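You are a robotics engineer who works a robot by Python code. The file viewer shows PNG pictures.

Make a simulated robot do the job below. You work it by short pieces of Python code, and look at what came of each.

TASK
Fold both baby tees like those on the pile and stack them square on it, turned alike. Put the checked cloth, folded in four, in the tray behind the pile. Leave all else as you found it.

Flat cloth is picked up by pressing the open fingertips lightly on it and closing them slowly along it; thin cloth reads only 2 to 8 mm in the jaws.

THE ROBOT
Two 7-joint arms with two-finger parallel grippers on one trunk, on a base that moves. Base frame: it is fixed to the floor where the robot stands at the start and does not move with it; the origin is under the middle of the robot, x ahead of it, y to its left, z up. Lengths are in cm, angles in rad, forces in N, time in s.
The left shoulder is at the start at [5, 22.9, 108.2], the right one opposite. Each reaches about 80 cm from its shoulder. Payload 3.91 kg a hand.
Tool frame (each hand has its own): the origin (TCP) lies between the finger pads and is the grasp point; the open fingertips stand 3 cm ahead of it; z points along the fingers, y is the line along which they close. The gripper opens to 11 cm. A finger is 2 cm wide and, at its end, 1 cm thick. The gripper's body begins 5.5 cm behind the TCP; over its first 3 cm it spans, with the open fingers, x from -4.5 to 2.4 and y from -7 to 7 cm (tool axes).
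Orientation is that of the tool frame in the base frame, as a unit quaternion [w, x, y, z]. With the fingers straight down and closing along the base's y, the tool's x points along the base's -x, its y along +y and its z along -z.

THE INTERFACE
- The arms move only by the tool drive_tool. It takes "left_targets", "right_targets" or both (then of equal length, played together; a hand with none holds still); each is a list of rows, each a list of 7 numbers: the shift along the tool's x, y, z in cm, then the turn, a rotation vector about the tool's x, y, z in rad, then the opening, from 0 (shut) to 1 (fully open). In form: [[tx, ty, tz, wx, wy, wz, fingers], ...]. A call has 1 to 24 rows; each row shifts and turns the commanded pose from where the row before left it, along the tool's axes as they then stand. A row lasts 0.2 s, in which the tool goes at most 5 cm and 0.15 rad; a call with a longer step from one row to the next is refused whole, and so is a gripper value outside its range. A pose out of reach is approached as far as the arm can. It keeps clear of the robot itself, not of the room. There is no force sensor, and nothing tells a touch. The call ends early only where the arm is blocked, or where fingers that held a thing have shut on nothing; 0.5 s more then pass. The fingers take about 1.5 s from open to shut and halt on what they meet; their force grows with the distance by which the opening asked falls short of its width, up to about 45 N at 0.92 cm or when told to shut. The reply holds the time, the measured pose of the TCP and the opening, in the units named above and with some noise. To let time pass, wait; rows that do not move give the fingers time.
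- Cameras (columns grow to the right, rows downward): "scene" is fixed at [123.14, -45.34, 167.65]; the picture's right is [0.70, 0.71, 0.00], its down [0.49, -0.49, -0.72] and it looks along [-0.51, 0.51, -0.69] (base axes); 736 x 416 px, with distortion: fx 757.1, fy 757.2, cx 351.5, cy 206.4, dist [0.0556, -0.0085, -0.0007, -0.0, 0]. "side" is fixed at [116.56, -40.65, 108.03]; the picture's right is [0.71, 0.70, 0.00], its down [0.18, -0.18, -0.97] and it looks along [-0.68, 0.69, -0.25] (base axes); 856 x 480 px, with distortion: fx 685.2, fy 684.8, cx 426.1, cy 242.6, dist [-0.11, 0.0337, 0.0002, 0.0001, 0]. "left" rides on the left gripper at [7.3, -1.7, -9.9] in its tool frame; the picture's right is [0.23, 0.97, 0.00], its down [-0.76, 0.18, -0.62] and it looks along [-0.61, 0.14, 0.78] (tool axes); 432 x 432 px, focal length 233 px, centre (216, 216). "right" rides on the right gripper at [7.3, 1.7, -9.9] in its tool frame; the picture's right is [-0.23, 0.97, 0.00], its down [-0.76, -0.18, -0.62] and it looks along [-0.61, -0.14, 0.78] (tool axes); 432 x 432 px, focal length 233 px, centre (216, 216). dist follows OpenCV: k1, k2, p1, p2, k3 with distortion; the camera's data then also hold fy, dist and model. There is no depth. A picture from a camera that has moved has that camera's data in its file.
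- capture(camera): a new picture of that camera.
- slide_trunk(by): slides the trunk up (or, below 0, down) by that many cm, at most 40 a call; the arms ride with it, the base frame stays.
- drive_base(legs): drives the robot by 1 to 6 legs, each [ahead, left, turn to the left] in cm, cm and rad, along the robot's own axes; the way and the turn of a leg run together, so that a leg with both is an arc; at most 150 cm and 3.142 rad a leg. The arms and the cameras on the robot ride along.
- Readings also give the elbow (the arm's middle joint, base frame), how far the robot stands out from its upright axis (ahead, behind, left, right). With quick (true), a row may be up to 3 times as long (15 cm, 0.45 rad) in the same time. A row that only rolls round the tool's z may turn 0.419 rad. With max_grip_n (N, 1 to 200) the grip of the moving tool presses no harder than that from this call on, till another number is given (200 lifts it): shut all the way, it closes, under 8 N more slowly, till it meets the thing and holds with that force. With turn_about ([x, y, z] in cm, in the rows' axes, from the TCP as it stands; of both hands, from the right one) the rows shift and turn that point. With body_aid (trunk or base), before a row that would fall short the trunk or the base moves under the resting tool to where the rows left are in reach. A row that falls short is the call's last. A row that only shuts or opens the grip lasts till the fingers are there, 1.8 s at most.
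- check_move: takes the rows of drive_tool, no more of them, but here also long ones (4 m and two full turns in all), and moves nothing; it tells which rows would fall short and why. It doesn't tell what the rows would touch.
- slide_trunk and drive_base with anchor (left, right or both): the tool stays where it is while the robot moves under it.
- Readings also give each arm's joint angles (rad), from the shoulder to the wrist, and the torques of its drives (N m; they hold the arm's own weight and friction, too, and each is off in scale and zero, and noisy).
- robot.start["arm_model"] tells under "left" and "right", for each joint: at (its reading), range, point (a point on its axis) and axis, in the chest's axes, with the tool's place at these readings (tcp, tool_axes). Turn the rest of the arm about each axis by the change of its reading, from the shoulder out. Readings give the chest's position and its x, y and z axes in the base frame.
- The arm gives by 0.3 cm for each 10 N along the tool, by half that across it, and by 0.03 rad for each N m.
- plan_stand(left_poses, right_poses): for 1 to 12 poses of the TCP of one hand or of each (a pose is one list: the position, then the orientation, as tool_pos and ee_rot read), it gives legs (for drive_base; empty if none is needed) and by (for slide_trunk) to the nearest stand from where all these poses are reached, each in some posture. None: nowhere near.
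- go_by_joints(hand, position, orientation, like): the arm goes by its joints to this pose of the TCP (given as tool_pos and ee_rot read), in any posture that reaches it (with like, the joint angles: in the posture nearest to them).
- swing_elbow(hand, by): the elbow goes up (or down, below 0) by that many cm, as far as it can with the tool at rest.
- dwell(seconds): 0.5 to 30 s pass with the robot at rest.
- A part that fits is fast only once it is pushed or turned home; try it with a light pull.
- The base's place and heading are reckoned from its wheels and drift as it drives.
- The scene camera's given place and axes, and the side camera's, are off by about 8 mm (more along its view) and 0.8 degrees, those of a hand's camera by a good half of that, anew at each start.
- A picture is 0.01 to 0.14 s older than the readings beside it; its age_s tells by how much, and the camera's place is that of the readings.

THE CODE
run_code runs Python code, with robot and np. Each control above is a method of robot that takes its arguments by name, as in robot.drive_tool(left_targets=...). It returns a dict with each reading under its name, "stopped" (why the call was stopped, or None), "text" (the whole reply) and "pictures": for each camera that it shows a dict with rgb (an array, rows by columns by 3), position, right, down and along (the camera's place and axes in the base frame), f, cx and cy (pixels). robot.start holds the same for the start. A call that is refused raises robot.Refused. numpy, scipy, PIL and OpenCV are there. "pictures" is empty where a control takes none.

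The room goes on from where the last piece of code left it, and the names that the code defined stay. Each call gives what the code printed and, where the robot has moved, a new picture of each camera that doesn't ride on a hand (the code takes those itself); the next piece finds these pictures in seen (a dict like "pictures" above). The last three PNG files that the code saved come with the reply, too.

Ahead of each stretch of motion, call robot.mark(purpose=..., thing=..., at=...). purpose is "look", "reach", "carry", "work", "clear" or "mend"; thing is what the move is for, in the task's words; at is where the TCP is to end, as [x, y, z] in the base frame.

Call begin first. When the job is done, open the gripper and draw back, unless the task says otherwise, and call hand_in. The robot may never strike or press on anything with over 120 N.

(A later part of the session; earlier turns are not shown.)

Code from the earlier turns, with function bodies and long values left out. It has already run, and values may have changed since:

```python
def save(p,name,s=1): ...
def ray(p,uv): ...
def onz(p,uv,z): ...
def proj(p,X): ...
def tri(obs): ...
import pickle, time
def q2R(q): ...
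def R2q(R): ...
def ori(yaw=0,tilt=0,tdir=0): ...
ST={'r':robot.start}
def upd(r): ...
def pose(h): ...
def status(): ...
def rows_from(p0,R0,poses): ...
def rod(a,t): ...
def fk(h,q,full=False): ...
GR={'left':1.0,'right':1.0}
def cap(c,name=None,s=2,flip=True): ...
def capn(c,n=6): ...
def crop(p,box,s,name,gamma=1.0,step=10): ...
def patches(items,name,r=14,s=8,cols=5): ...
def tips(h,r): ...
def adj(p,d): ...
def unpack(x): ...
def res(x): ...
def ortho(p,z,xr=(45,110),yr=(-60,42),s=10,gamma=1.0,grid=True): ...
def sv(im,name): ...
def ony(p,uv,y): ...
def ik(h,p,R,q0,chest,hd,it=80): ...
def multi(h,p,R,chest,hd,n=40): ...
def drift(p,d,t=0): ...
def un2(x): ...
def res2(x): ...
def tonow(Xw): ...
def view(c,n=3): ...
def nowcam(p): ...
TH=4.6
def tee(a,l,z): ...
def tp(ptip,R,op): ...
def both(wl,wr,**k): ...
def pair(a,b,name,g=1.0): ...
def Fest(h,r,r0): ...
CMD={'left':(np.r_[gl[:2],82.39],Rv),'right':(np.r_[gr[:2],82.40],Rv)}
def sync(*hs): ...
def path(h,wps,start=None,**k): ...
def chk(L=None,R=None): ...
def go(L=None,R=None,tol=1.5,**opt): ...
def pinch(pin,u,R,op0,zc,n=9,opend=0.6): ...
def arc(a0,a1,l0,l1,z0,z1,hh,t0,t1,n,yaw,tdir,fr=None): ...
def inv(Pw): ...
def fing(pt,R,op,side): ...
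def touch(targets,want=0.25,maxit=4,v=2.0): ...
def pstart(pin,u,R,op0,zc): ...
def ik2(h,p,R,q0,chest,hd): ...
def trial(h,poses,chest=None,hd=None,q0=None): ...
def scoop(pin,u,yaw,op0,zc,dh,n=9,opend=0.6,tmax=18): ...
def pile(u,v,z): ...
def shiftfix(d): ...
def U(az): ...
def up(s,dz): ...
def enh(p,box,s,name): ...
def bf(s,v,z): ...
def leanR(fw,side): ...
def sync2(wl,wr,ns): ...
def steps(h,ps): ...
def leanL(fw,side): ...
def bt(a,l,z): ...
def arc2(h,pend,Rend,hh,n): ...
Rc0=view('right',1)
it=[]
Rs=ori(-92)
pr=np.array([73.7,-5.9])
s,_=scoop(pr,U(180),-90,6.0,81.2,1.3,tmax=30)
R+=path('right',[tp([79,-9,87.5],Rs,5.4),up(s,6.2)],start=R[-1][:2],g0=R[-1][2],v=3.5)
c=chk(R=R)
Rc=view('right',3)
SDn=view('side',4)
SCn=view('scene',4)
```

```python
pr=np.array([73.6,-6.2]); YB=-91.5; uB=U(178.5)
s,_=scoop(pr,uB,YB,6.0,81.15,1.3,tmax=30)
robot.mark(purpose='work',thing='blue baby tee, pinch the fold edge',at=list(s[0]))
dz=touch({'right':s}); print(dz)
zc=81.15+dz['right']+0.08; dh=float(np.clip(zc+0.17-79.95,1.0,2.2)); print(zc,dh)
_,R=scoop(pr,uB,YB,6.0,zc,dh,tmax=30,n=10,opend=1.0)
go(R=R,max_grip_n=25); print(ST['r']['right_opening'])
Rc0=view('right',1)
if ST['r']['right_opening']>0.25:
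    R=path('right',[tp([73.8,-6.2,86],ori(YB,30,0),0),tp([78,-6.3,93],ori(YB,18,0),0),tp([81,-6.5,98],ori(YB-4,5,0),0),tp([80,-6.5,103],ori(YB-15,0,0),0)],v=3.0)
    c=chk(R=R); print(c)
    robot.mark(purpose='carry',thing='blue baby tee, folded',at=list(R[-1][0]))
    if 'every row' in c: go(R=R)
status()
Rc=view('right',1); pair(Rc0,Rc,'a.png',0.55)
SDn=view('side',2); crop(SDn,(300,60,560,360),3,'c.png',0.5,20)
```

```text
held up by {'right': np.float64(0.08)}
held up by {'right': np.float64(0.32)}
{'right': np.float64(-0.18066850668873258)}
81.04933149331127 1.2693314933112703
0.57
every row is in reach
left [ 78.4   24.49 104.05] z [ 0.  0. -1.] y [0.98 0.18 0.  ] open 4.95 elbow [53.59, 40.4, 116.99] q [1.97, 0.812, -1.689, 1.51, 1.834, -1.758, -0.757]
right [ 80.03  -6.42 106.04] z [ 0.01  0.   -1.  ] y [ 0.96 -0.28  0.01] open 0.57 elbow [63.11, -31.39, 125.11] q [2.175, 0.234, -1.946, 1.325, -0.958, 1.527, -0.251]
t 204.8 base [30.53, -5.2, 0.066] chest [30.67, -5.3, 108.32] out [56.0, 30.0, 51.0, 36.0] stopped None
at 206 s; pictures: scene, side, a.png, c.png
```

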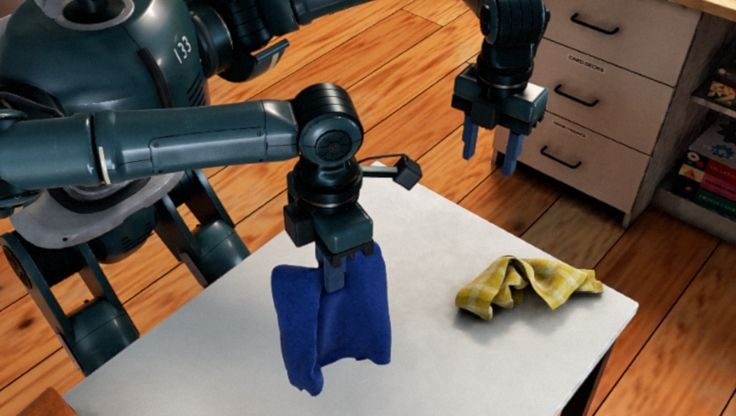

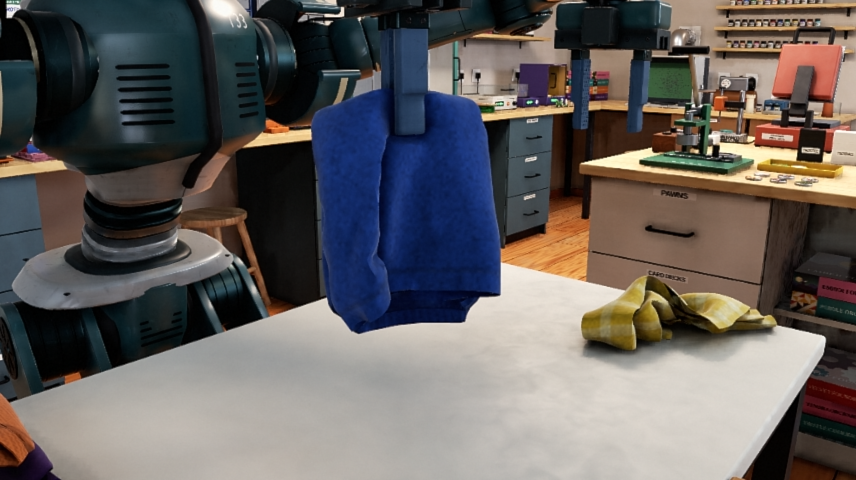

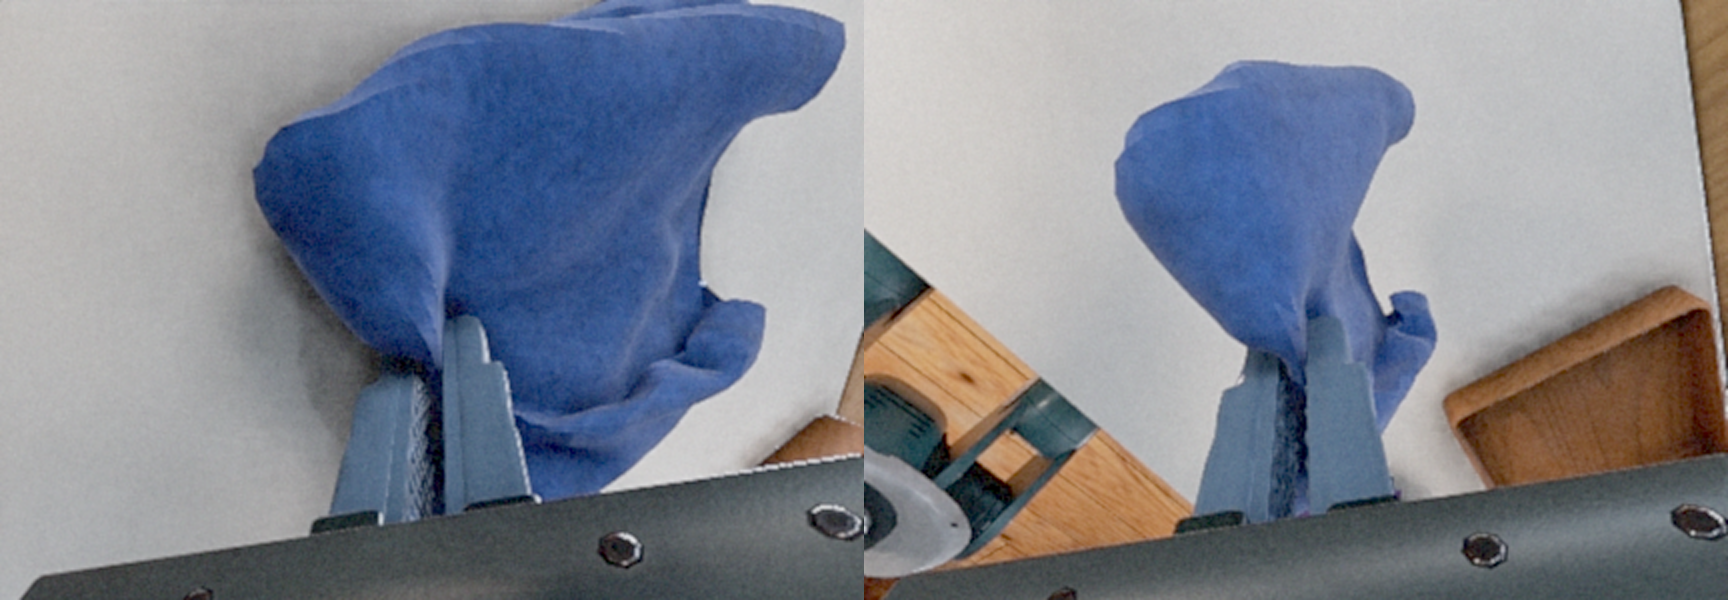

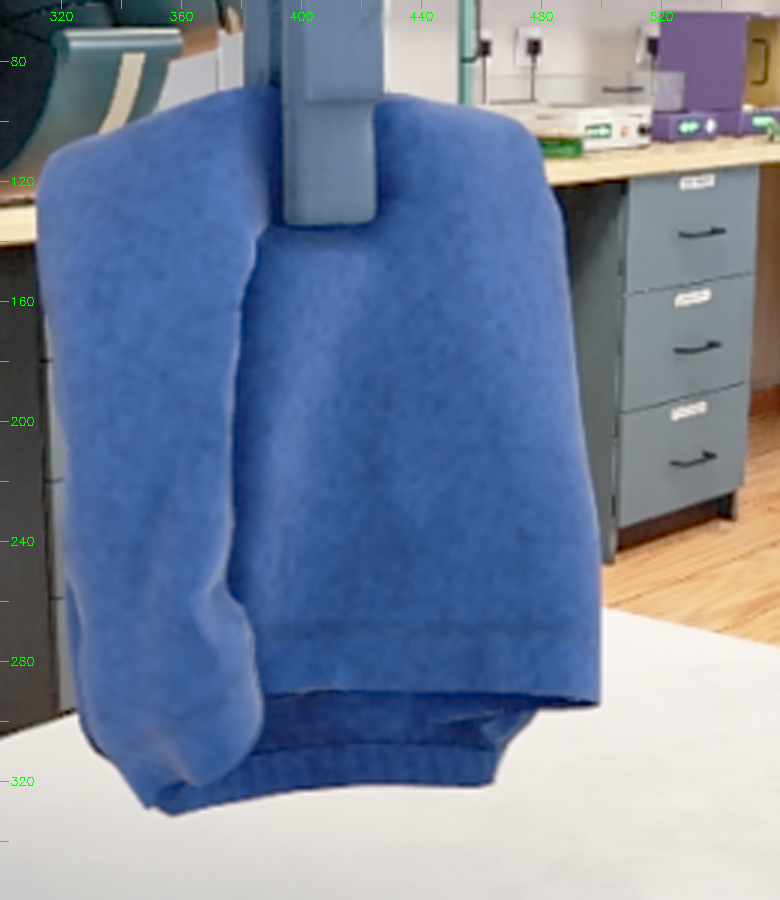

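```python
SCn=view('scene',2); p,Rr=pose('right')
for nm,a,b in [('neck L',(360,360),(464,321)),('hem L',(390,362),(499,295)),('hem R',(317,395),(365,321)),('fold R',(272,270),(313,115))]:
    Xc,e=tri([(SCn,a),(SDn,b)]); print(nm,Xc,e,Rr.inv().apply(Xc-p))
robot.mark(purpose='carry',thing='blue baby tee, folded',at=[75,-38.6,104])
r=upd(robot.drive_base(legs=[[-15.6,3.0,0]])); sync(); status()
YQ=TH-270
PC=np.array([67.2,-39.1])
R=path('right',[tp(pile(1,18,105),ori(-180,5,TH),0),tp(pile(7,1.5,103.5),ori(YQ+12,18,TH),0),tp(pile(9,0,102.5),ori(YQ,26,TH),0)],v=4,w=0.135,rnd=6)
c=chk(R=R); print(len(R),steps('right',R),c)
trial('right',[tp(pile(9,0,102.5),ori(YQ,26,TH),0),tp(pile(0,0,93),ori(YQ,45,TH),0),tp(pile(-5.6,0,88),ori(YQ,50,TH),0),tp(pile(-10,0,92),ori(YQ,46,TH),0)],q0=[1.9,1,-1.66,1.33,-1.55,1.47,1.9])
if 'every row' in c: go(R=R)
time.sleep(0.8); status()
Rc=view('right',2); pair(Rc,Rc,'a.png',0.65)
sv(ortho(Rc,85.8,xr=(52,92),yr=(-56,-20),s=18,gamma=0.65),'b.png')
```

```text
neck L [82.96 -3.77 88.25] [0.54, 0.54] [ 3.32  1.95 17.81]
hem L [86.7  -3.25 91.15] [0.05, 0.05] [ 4.88  5.42 14.94]
hem R [ 83.53 -12.92  90.91] [0.47, 0.47] [-5.3   5.07 15.15]
fold R [ 74.86 -10.8  104.12] [0.08, 0.08] [-5.65 -3.75  1.88]
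left [ 62.69  26.43 104.05] z [ 0.  0. -1.] y [0.98 0.18 0.  ] open 4.95 elbow [37.9, 42.28, 117.0] q [1.97, 0.812, -1.689, 1.51, 1.834, -1.758, -0.757]
right [ 64.38  -4.46 105.95] z [ 0.  0. -1.] y [ 0.96 -0.28  0.  ] open 0.57 elbow [47.6, -29.51, 125.01] q [2.173, 0.234, -1.946, 1.325, -0.956, 1.529, -0.253]
t 208.9 base [15.07, -3.72, 0.075] chest [15.03, -3.44, 108.33] out [56.0, 30.0, 51.0, 36.0] stopped None
23 (np.float64(1.73), np.float64(0.129)) every row is in reach
right [ 74.9 -38.5 105.2] err 0.0 margin 0.56 [ 1.86  1.05 -1.55  1.42 -1.63  1.44  1.95] elb [ 40. -50. 113.]
right [ 65.1 -39.3  95.1] err 0.0 margin 0.39 [ 1.34  1.56 -1.33  2.12 -2.05  0.94  2.29] elb [ 26. -57. 108.]
right [ 59.3 -39.7  89.9] err 0.0 margin 0.20 [ 1.45  1.76 -1.71  2.31 -2.42  0.7   2.52] elb [ 20. -57. 109.]
right [ 55.1 -40.1  94.1] err 0.0 margin 0.08 [ 1.48  1.91 -1.54  2.43 -2.09  0.84  2.29] elb [ 16. -56. 109.]
left [ 62.64  26.44 104.07] z [ 0.  0. -1.] y [0.98 0.18 0.  ] open 4.95 elbow [37.91, 42.32, 116.92] q [1.97, 0.812, -1.689, 1.51, 1.834, -1.759, -0.757]
right [ 74.77 -38.42 105.17] z [ 0.44  0.03 -0.9 ] y [-0.9  -0.08 -0.44] open 0.57 elbow [38.51, -49.62, 119.11] q [2.244, 0.981, -2.122, 1.421, -1.384, 1.23, 1.934]
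t 214.2 base [15.03, -3.71, 0.075] chest [14.97, -3.44, 108.26] out [60.0, 30.0, 51.0, 54.0] stopped None
at 215 s; pictures: scene, side, a.png, b.png
```

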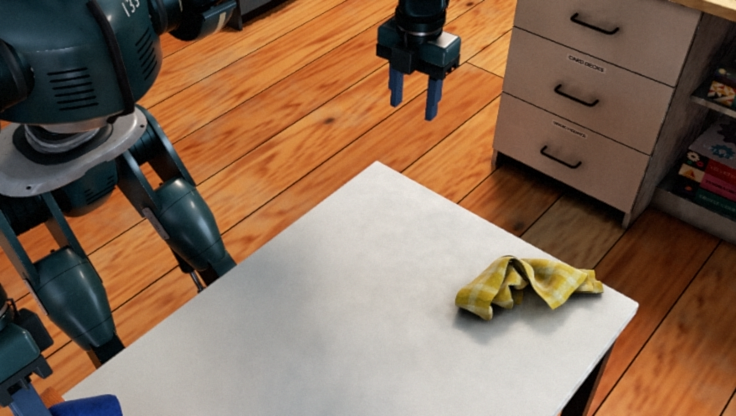

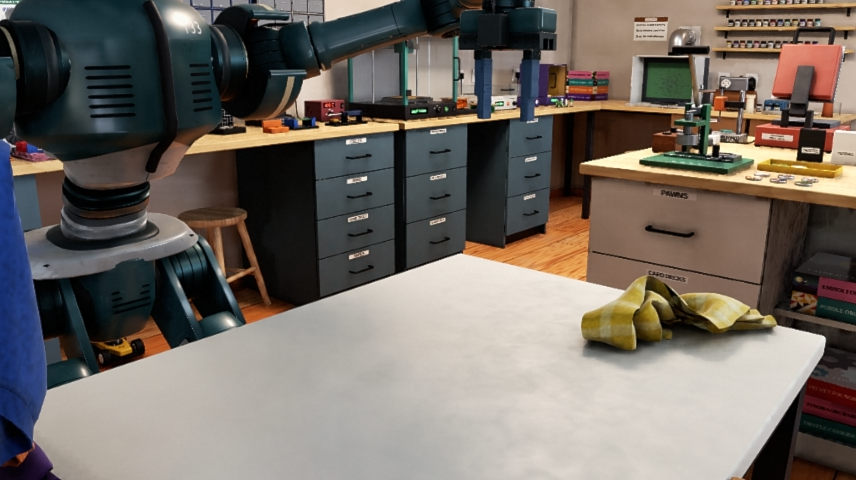

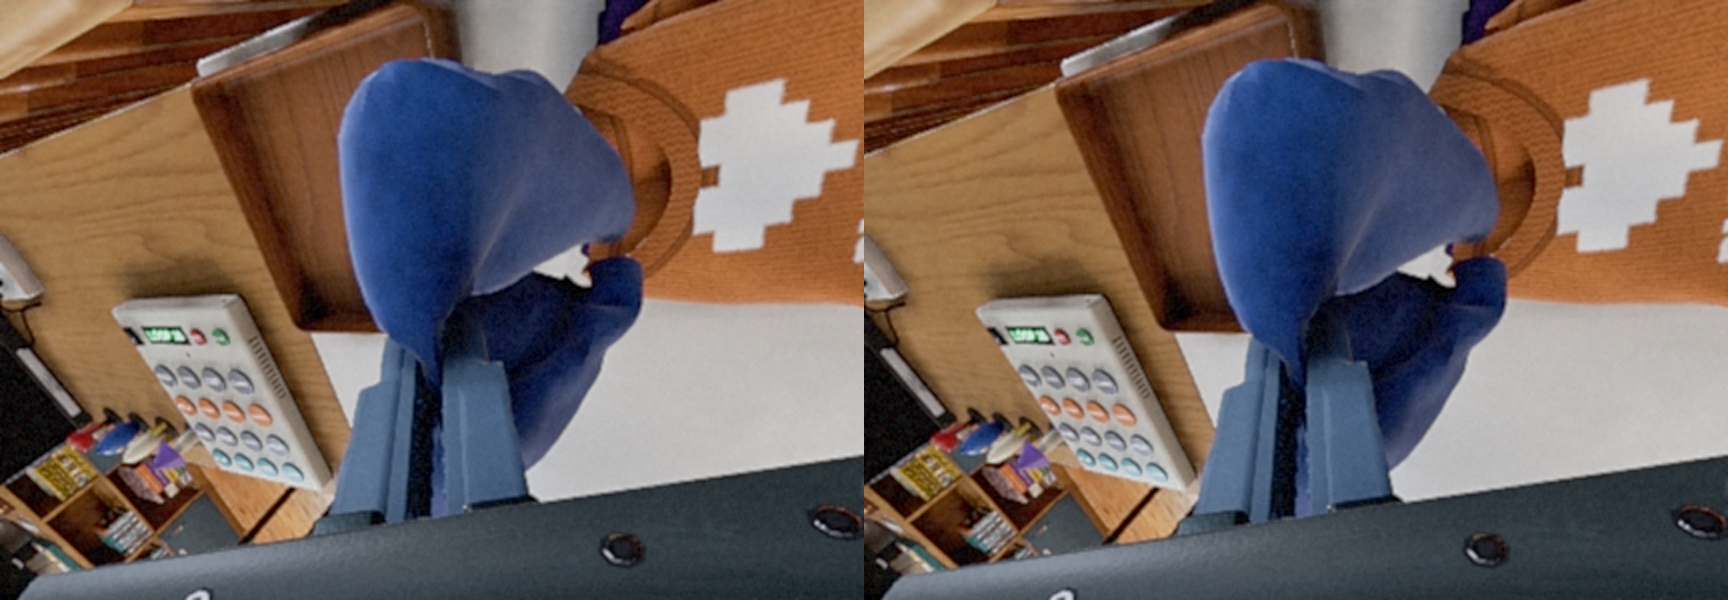

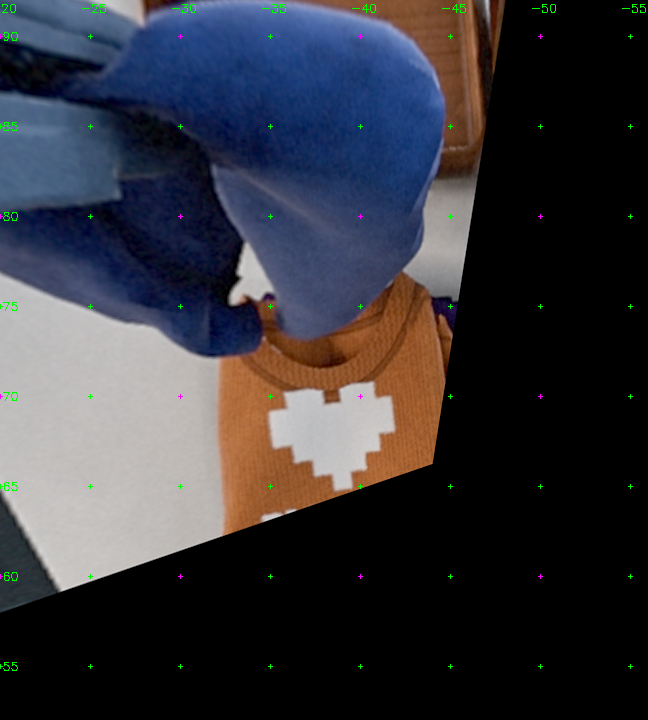

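```python
status()
print(pose('right'))
print(PC,TH,YQ)
import inspect
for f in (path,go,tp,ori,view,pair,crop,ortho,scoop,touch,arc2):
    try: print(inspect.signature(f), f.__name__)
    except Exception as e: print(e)
P=view('right',3)
sv(P['rgb'],'r0.png')
```

```text
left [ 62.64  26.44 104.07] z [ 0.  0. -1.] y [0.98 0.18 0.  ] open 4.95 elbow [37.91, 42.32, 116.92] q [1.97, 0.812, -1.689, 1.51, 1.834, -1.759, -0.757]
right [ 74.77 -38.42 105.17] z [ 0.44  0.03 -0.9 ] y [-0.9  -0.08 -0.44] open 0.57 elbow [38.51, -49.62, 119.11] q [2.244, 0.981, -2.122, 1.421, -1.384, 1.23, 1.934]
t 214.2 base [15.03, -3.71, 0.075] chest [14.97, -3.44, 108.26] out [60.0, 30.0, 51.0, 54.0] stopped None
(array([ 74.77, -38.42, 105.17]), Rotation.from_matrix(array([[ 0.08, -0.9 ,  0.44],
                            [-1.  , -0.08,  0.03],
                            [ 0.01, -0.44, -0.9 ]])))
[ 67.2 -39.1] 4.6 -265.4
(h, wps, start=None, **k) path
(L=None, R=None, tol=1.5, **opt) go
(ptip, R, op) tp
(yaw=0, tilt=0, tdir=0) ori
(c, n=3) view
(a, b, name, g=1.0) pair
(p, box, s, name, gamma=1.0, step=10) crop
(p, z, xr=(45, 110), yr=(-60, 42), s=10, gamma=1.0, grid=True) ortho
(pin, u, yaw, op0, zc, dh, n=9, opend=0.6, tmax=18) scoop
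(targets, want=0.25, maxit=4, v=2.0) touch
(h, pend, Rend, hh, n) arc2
at 216 s; pictures: r0.png
```

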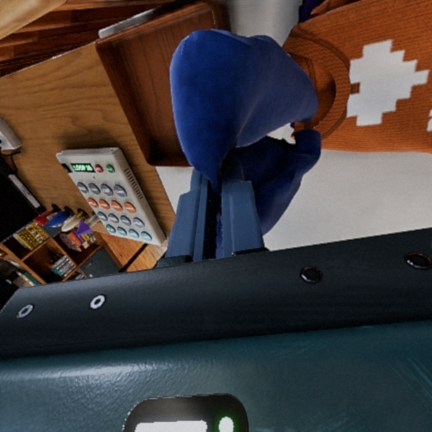

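```python
robot.mark(purpose='carry',thing='blue baby tee',at=[round(float(x),1) for x in tp(pile(-4.6,0.1,88.4),ori(YQ,50,TH),0)[0]])
print(CMD['right'],GR)
w=[tp(pile(11.3,0.1,99.9),ori(YQ,35,TH),0),tp(pile(10,0.1,98.3),ori(YQ,38,TH),0),tp(pile(5,0.1,96.5),ori(YQ,43,TH),0)]
R=path('right',w,v=2.5)
print(len(R)); print(chk(None,R)[:300])
go(None,R)
status()
P1=view('right',3)
sv(P1['rgb'],'r0.png')
```

```text
(array([ 74.86, -38.49, 105.2 ]), Rotation.from_matrix(array([[ 0.08, -0.9 ,  0.44],
                            [-1.  , -0.07,  0.04],
                            [ 0.  , -0.44, -0.9 ]]))) {'left': 0.45454545454545453, 'right': 0.0}
6
every row is in reach
left [ 62.64  26.45 104.06] z [ 0.  0. -1.] y [0.98 0.18 0.  ] open 4.95 elbow [37.81, 42.3, 117.0] q [1.969, 0.812, -1.689, 1.511, 1.834, -1.758, -0.757]
right [ 70.15 -38.68  98.8 ] z [ 0.68  0.05 -0.73] y [-0.73 -0.06 -0.68] open 0.54 elbow [31.49, -55.09, 112.51] q [2.173, 1.339, -2.115, 1.909, -1.871, 0.944, 2.243]
t 218.5 base [15.03, -3.71, 0.075] chest [14.95, -3.43, 108.35] out [56.0, 30.0, 51.0, 59.0] stopped None
at 219 s; pictures: scene, side, r0.png
```

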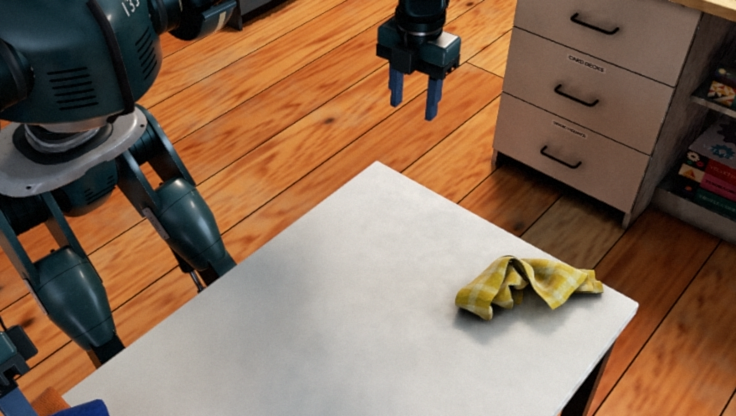

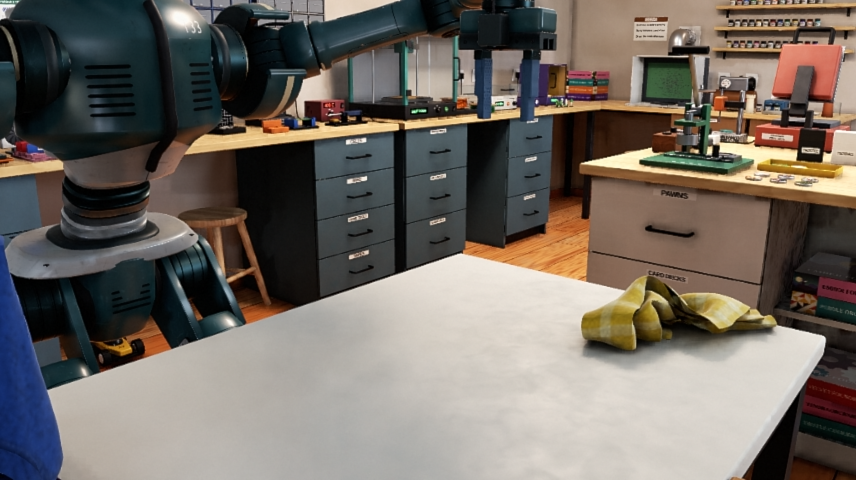

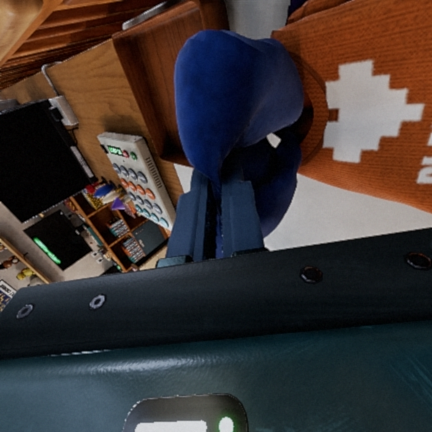

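```python
o=ortho(P1,86.2,(55,90),(-55,-22),22,0.7)
sv(o,'o1.png')
crop(P1,(140,0,400,260),3,'c1.png',0.6,20)
```

```text
at 219 s; pictures: o1.png, c1.png
```

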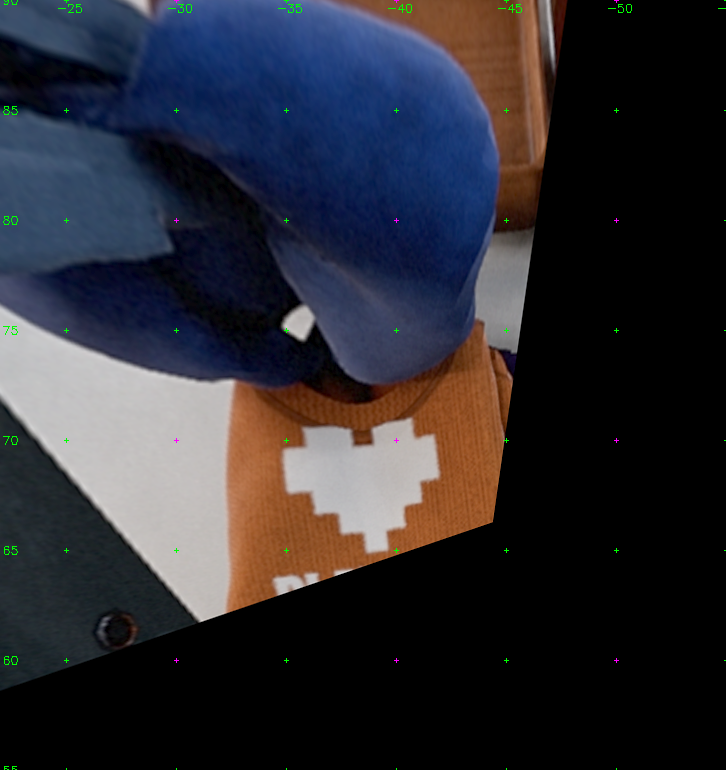

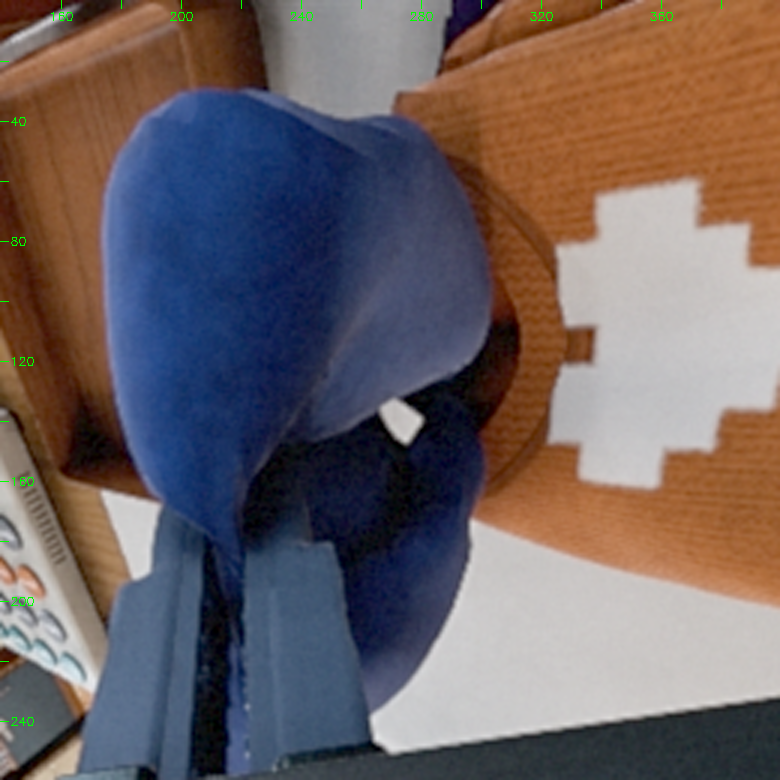

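```python
w=[tp(pile(0,0.2,93),ori(YQ,47,TH),0),tp(pile(-3,0.2,90.3),ori(YQ,50,TH),0),tp(pile(-4.5,0.2,88.7),ori(YQ,50,TH),0)]
R=path('right',w,v=2.2)
print(len(R)); print(chk(None,R)[:300])
go(None,R)
status()
P2=view('right',3)
o=ortho(P2,86.2,(55,90),(-55,-22),22,0.7)
sv(o,'o1.png')
crop(P2,(0,0,432,300),2,'c1.png',0.6,20)
```

```text
7
every row is in reach
left [ 62.64  26.45 104.06] z [ 0.  0. -1.] y [0.98 0.18 0.  ] open 4.95 elbow [37.9, 42.31, 116.99] q [1.969, 0.812, -1.689, 1.511, 1.834, -1.758, -0.757]
right [ 60.39 -39.36  90.69] z [ 0.76  0.06 -0.64] y [-0.64 -0.05 -0.77] open 0.54 elbow [20.78, -56.9, 105.6] q [2.023, 1.749, -2.19, 2.288, -2.347, 0.799, 2.409]
t 220.5 base [15.03, -3.71, 0.075] chest [14.95, -3.43, 108.35] out [56.0, 30.0, 51.0, 60.0] stopped None
at 221 s; pictures: scene, side, o1.png, c1.png
```

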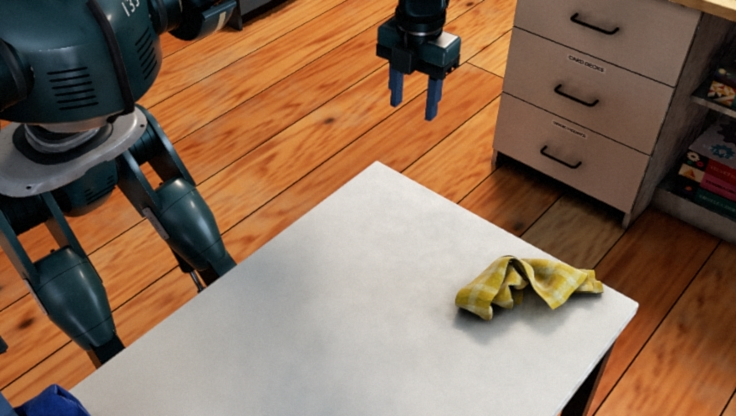

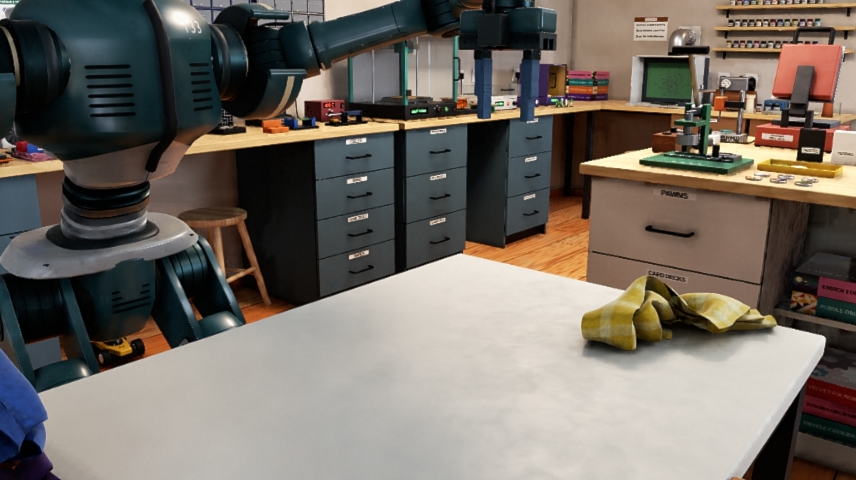

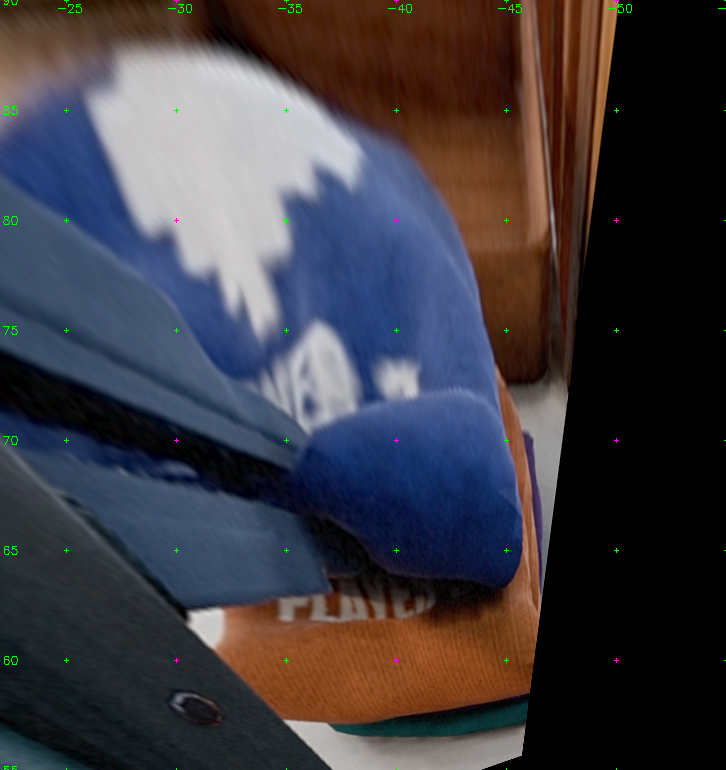

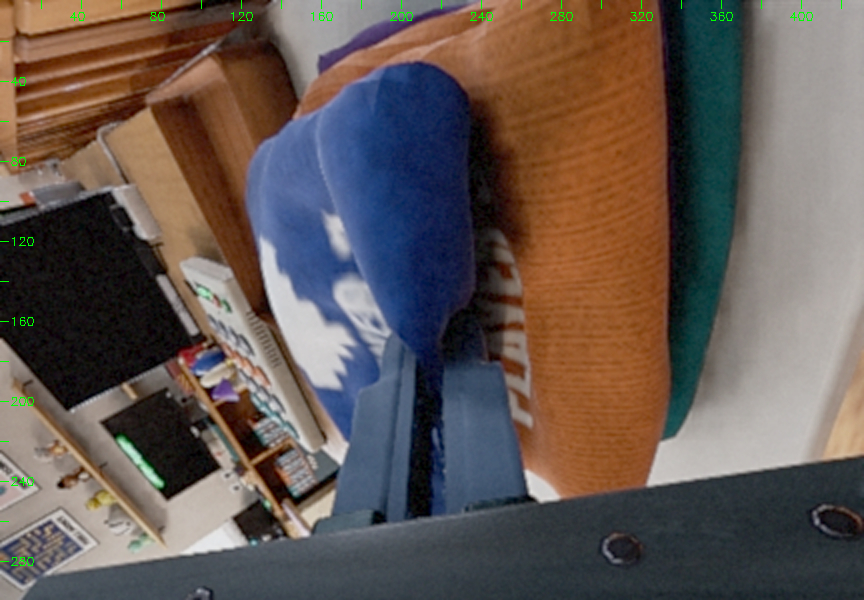

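```python
print(P2['position'])
for uv in [(233,50),(207,31),(235,100),(235,150),(333,50),(333,150),(370,60),(150,55),(160,30)]:
    print(uv,[np.round(onz(P2,uv,z),1)[:2] for z in (82,85,86.5,87.5,88.5)])
S=view('side',3); C=view('scene',3)
crop(S,(0,330,160,480),5,'c1.png',0.6,20)
crop(C,(0,330,160,416),5,'c2.png',0.6,20)
for uv in [(46,412),(45,445),(52,470),(0,350)]:
    print('side',uv,[np.round(onz(S,uv,z),1)[:2] for z in (84,85,86.5,87.5,88.5,90)])
for uv in [(90,414),(57,386),(20,398)]:
    print('scene',uv,[np.round(onz(C,uv,z),1)[:2] for z in (85,86.5,87.5,88.5,90)])
```

```text
[ 52.92 -46.63  95.69]
(233, 50) [array([[ 68. , -44.1,  82. ]]), array([[ 64.7, -44.6,  85. ]]), array([[ 63. , -44.9,  86.5]]), array([[ 61.9, -45.1,  87.5]]), array([[ 60.8, -45.3,  88.5]])]
(207, 31) [array([[ 70.6, -45.3,  82. ]]), array([[ 66.7, -45.6,  85. ]]), array([[ 64.8, -45.7,  86.5]]), array([[ 63.5, -45.8,  87.5]]), array([[ 62.2, -45.9,  88.5]])]
(235, 100) [array([[ 68.4, -40.6,  82. ]]), array([[ 65. , -41.9,  85. ]]), array([[ 63.3, -42.6,  86.5]]), array([[ 62.2, -43. ,  87.5]]), array([[ 61. , -43.5,  88.5]])]
(235, 150) [array([[ 69.3, -35.9,  82. ]]), array([[ 65.7, -38.2,  85. ]]), array([[ 63.9, -39.4,  86.5]]), array([[ 62.7, -40.2,  87.5]]), array([[ 61.5, -41. ,  88.5]])]
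(333, 50) [array([[ 60.5, -43.8,  82. ]]), array([[ 58.8, -44.5,  85. ]]), array([[ 58. , -44.8,  86.5]]), array([[ 57.4, -45. ,  87.5]]), array([[ 56.9, -45.2,  88.5]])]
(333, 150) [array([[ 59.6, -38.5,  82. ]]), array([[ 58.2, -40.3,  85. ]]), array([[ 57.4, -41.1,  86.5]]), array([[ 56.9, -41.7,  87.5]]), array([[ 56.4, -42.3,  88.5]])]
(370, 60) [array([[ 58.6, -43.4,  82. ]]), array([[ 57.3, -44.1,  85. ]]), array([[ 56.7, -44.5,  86.5]]), array([[ 56.3, -44.7,  87.5]]), array([[ 55.9, -44.9,  88.5]])]
(150, 55) [array([[ 81.2, -44. ,  82. ]]), array([[ 75. , -44.5,  85. ]]), array([[ 71.9, -44.8,  86.5]]), array([[ 69.8, -45. ,  87.5]]), array([[ 67.8, -45.2,  88.5]])]
(160, 30) [array([[ 77.6, -45.9,  82. ]]), array([[ 72.2, -46. ,  85. ]]), array([[ 69.5, -46.1,  86.5]]), array([[ 67.7, -46.2,  87.5]]), array([[ 65.9, -46.2,  88.5]])]
side (46, 412) [array([[ 67.4, -30.2,  84. ]]), array([[ 69.5, -30.7,  85. ]]), array([[ 72.6, -31.3,  86.5]]), array([[ 74.7, -31.8,  87.5]]), array([[ 76.7, -32.2,  88.5]]), array([[ 79.9, -32.9,  90. ]])]
side (45, 445) [array([[ 72.1, -31.7,  84. ]]), array([[ 74., -32.,  85.]]), array([[ 76.8, -32.6,  86.5]]), array([[ 78.7, -33. ,  87.5]]), array([[ 80.6, -33.4,  88.5]]), array([[ 83.4, -34. ,  90. ]])]
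side (52, 470) [array([[ 75.5, -32.2,  84. ]]), array([[ 77.2, -32.6,  85. ]]), array([[ 79.8, -33.1,  86.5]]), array([[ 81.6, -33.5,  87.5]]), array([[ 83.3, -33.9,  88.5]]), array([[ 85.9, -34.4,  90. ]])]
side (0, 350) [array([[ 52.6, -29.9,  84. ]]), array([[ 55.3, -30.3,  85. ]]), array([[ 59.4, -31. ,  86.5]]), array([[ 62.1, -31.5,  87.5]]), array([[ 64.8, -32. ,  88.5]]), array([[ 68.8, -32.6,  90. ]])]
scene (90, 414) [array([[ 63.3, -31.6,  85. ]]), array([[ 64.3, -31.8,  86.5]]), array([[ 65. , -32. ,  87.5]]), array([[ 65.8, -32.2,  88.5]]), array([[ 66.8, -32.4,  90. ]])]
scene (57, 386) [array([[ 56.8, -32.4,  85. ]]), array([[ 58. , -32.7,  86.5]]), array([[ 58.7, -32.8,  87.5]]), array([[ 59.5, -33. ,  88.5]]), array([[ 60.7, -33.2,  90. ]])]
scene (20, 398) [array([[ 55.1, -36.5,  85. ]]), array([[ 56.4, -36.7,  86.5]]), array([[ 57.2, -36.8,  87.5]]), array([[ 58. , -36.9,  88.5]]), array([[ 59.2, -37. ,  90. ]])]
at 221 s; pictures: c1.png, c2.png
```

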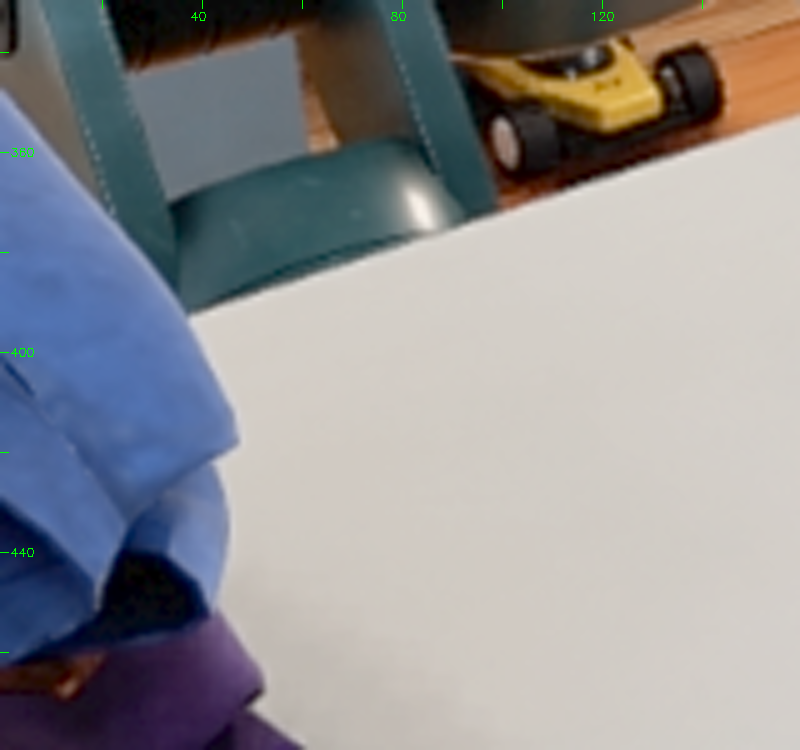

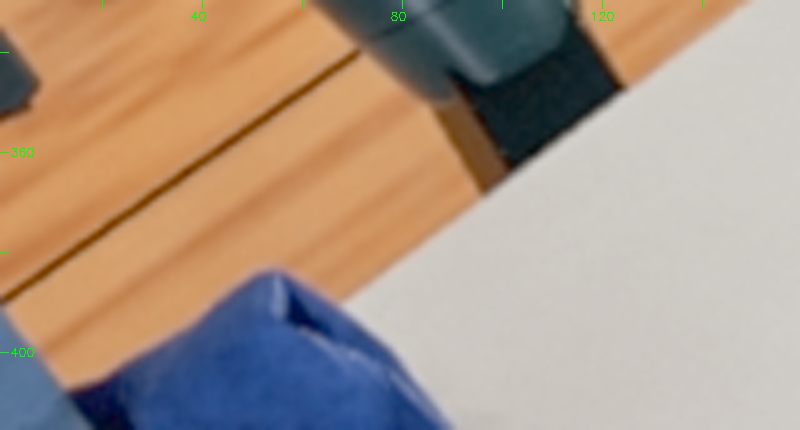

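```python
R50=ori(YQ,50,TH)
p0=pile(-5.7,0.2,88.0)
w=[tp(p0,R50,0)]
R=path('right',w,v=0.8)
go(None,R)
ya=R50.apply([0,1,0]); za=R50.apply([0,0,1])
robot.mark(purpose='clear',thing='blue baby tee',at=[round(float(x),1) for x in tp(pile(-3,3,104),ori(YQ,8,TH),0)[0]])
p1=p0-ya*1.45
ps=[tp(p0-ya*1.45*k/3,R50,0.55+2.95*k/3) for k in (1,2,3)]+[tp(p1,R50,3.5)]
R1=steps('right',ps)
print(chk(None,R1)[:200])
go(None,R1)
p2=p1-za*5.5
w=[tp(p2,R50,3.5),tp(p2+np.array([-0.5,0.5,5]),ori(YQ,38,TH),3.5),tp(pile(-4,3,104),ori(YQ,10,TH),3.5)]
R=path('right',w,v=3)
print(len(R),chk(None,R)[:300])
go(None,R)
status()
P3=view('right',3)
sv(ortho(P3,87.8,(52,85),(-55,-22),22,0.7),'o1.png')
crop(P3,(0,0,432,300),2,'c1.png',0.6,20)
```

```text
Traceback (most recent call last):
  File "code77", line 11, in <module>
    print(chk(None,R1)[:200])
          ~~~^^^^^^^^^
  File "code21", line 13, in chk
    kw[h+'_targets']=rows_from(*CMD[h],ps)
                     ~~~~~~~~~^^^^^^^^^^^^
  File "code3", line 26, in rows_from
    for p,R,g in poses:
        ^^^^^
TypeError: cannot unpack non-iterable numpy.float64 object
at 222 s; pictures: scene, side
```

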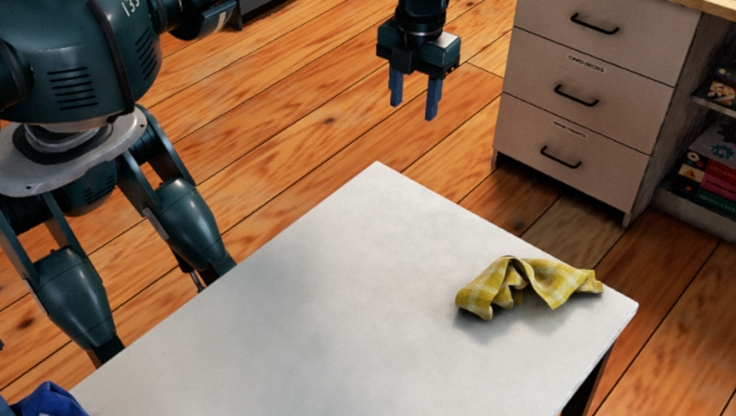

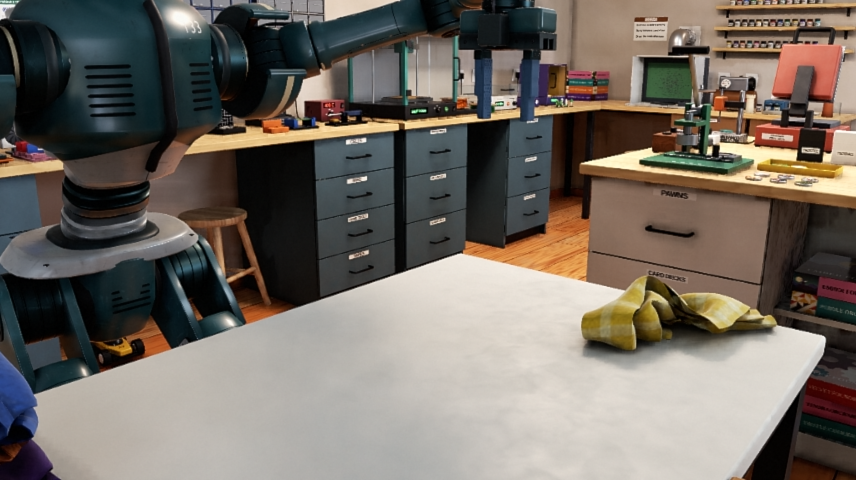

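```python
status()
print(R1)
print(ps[0])
P2b=view('right',3)
S=view('side',3)
crop(S,(0,330,160,480),5,'c2.png',0.6,20)
crop(P2b,(0,0,432,300),2,'c1.png',0.6,20)
import dis
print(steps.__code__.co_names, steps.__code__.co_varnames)
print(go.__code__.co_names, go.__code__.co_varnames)
```

```text
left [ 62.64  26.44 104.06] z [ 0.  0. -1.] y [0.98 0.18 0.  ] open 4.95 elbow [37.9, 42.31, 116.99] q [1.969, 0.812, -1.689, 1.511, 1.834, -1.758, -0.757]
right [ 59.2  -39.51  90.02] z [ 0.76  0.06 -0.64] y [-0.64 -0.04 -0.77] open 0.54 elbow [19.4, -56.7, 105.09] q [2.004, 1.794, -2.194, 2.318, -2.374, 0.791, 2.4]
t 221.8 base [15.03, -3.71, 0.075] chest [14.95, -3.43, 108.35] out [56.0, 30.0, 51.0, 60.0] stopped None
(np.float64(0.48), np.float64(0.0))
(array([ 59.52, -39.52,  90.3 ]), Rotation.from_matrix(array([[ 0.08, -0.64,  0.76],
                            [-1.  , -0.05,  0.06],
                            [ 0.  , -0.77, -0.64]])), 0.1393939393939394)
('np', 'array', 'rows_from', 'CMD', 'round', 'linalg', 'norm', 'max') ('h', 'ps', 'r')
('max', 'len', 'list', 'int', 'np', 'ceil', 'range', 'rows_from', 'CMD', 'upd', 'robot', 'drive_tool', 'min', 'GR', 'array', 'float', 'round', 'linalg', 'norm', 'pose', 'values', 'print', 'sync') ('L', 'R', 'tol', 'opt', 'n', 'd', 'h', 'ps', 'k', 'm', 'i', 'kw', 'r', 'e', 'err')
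at 222 s; pictures: c2.png, c1.png
```

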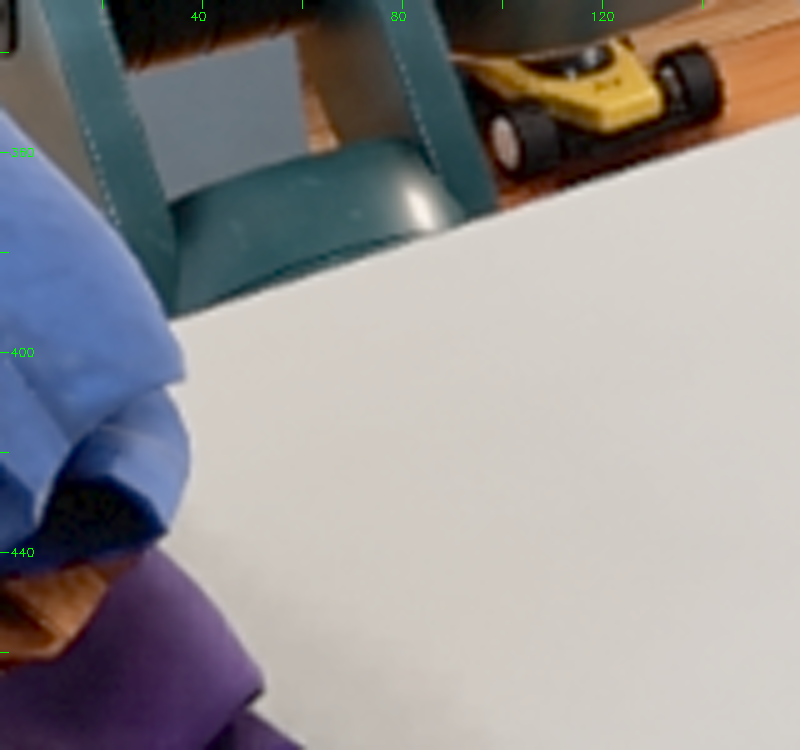

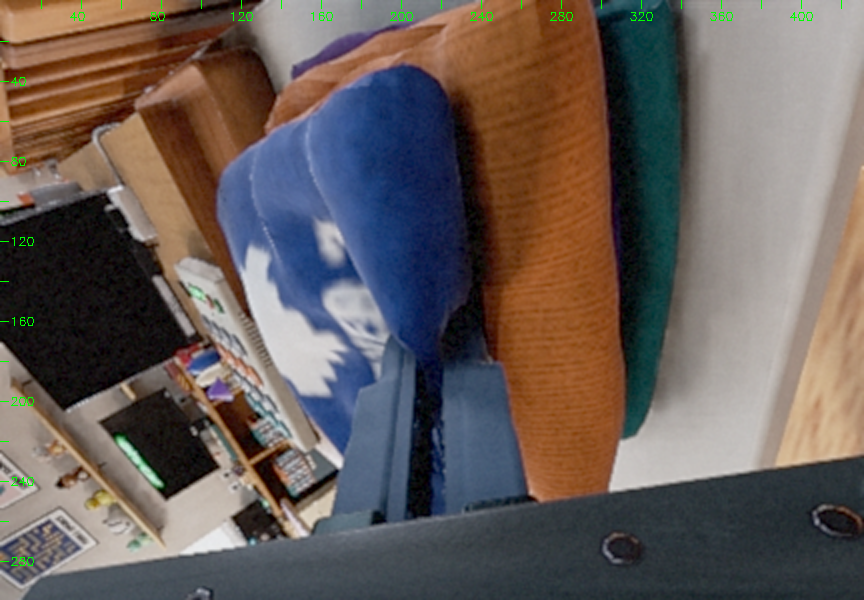

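```python
robot.mark(purpose='clear',thing='blue baby tee',at=[round(float(x),1) for x in tp(pile(-4,3,104),ori(YQ,10,TH),0)[0]])
p2=p1-za*5.5
w=[tp(p2,R50,3.5),tp(p2+np.array([-0.5,0.5,5]),ori(YQ,38,TH),3.5),tp(pile(-4,3,104),ori(YQ,10,TH),3.5)]
Rb=path('right',w,start=ps[-1][:2],g0=ps[-1][2],v=3)
print(steps('right',ps+Rb),len(Rb))
t=chk(None,ps+Rb); print(t[:300])
if 'every row' in t:
    go(None,ps)
    go(None,Rb)
status()
P3=view('right',3)
sv(ortho(P3,87.8,(52,85),(-55,-22),22,0.7),'o1.png')
crop(P3,(0,0,432,300),2,'c1.png',0.6,20)
```

```text
(np.float64(2.72), np.float64(0.12)) 9
every row is in reach
left [ 62.63  26.43 104.07] z [ 0.  0. -1.] y [0.98 0.18 0.  ] open 4.95 elbow [37.9, 42.31, 116.99] q [1.969, 0.812, -1.689, 1.511, 1.834, -1.758, -0.757]
right [ 62.49 -36.47 107.01] z [ 0.17  0.01 -0.99] y [-0.98 -0.08 -0.17] open 3.54 elbow [35.61, -52.48, 116.1] q [2.166, 1.152, -1.77, 1.716, -1.374, 1.737, 2.124]
t 225.6 base [15.03, -3.71, 0.075] chest [14.95, -3.44, 108.37] out [56.0, 30.0, 51.0, 57.0] stopped None
at 226 s; pictures: scene, side, o1.png, c1.png
```

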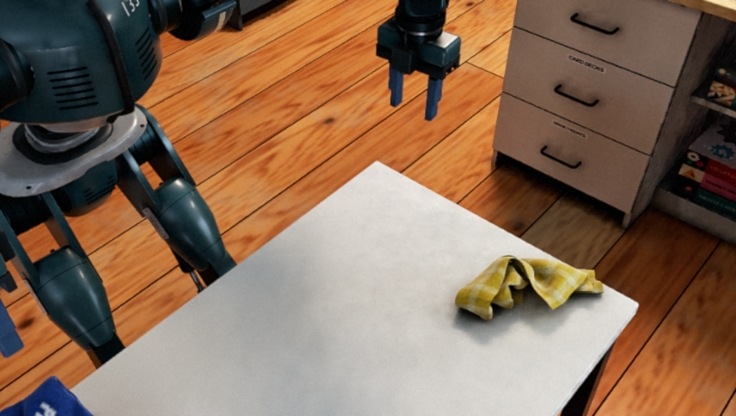

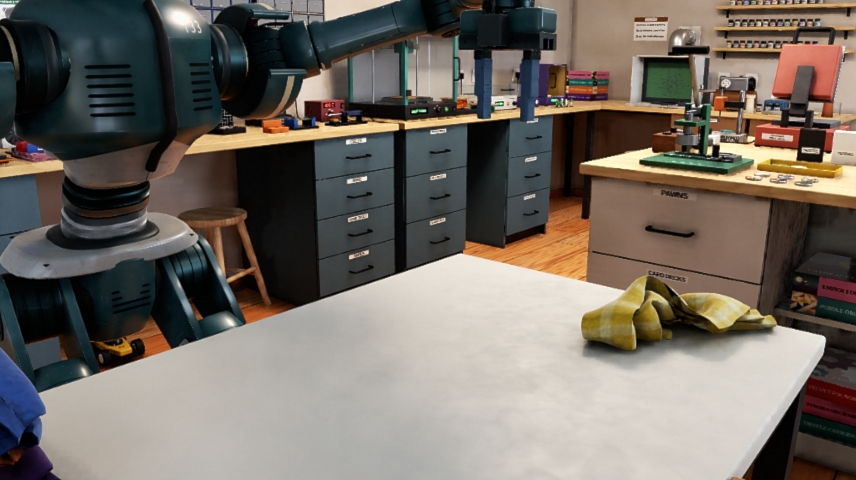

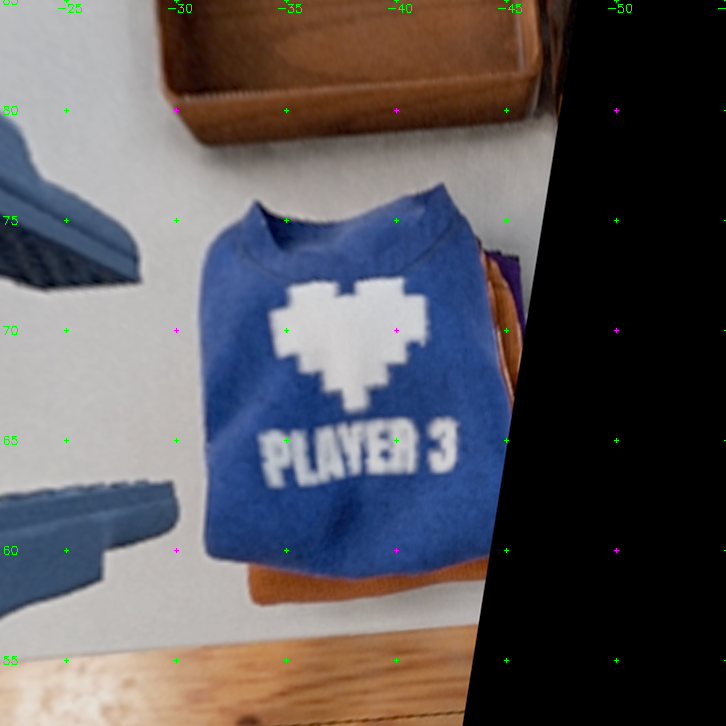

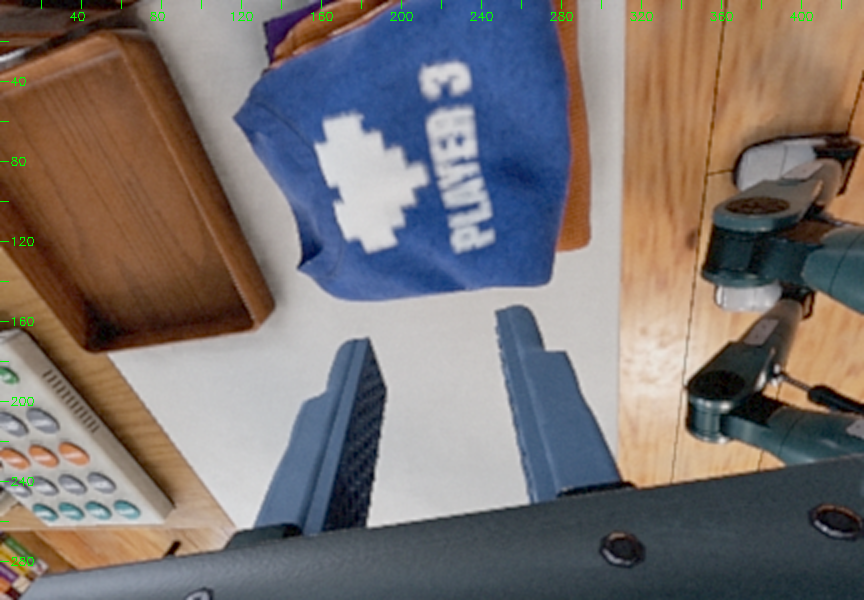

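```python
S=view('side',4); C=view('scene',4)
crop(C,(0,340,140,416),6,'c2.png',0.6,20)
print(tri([(P3,(274,141)),(C,(54,377))]))
print(P3['position'])
crop(C,(440,235,620,335),5,'c1.png',0.8,10)
crop(S,(570,260,790,365),4,'c3.png',0.8,10)
```

```text
(array([ 59.82, -32.81,  90.71]), [0.14, 0.14])
[ 60.11 -43.26 116.1 ]
at 226 s; pictures: c2.png, c1.png, c3.png
```

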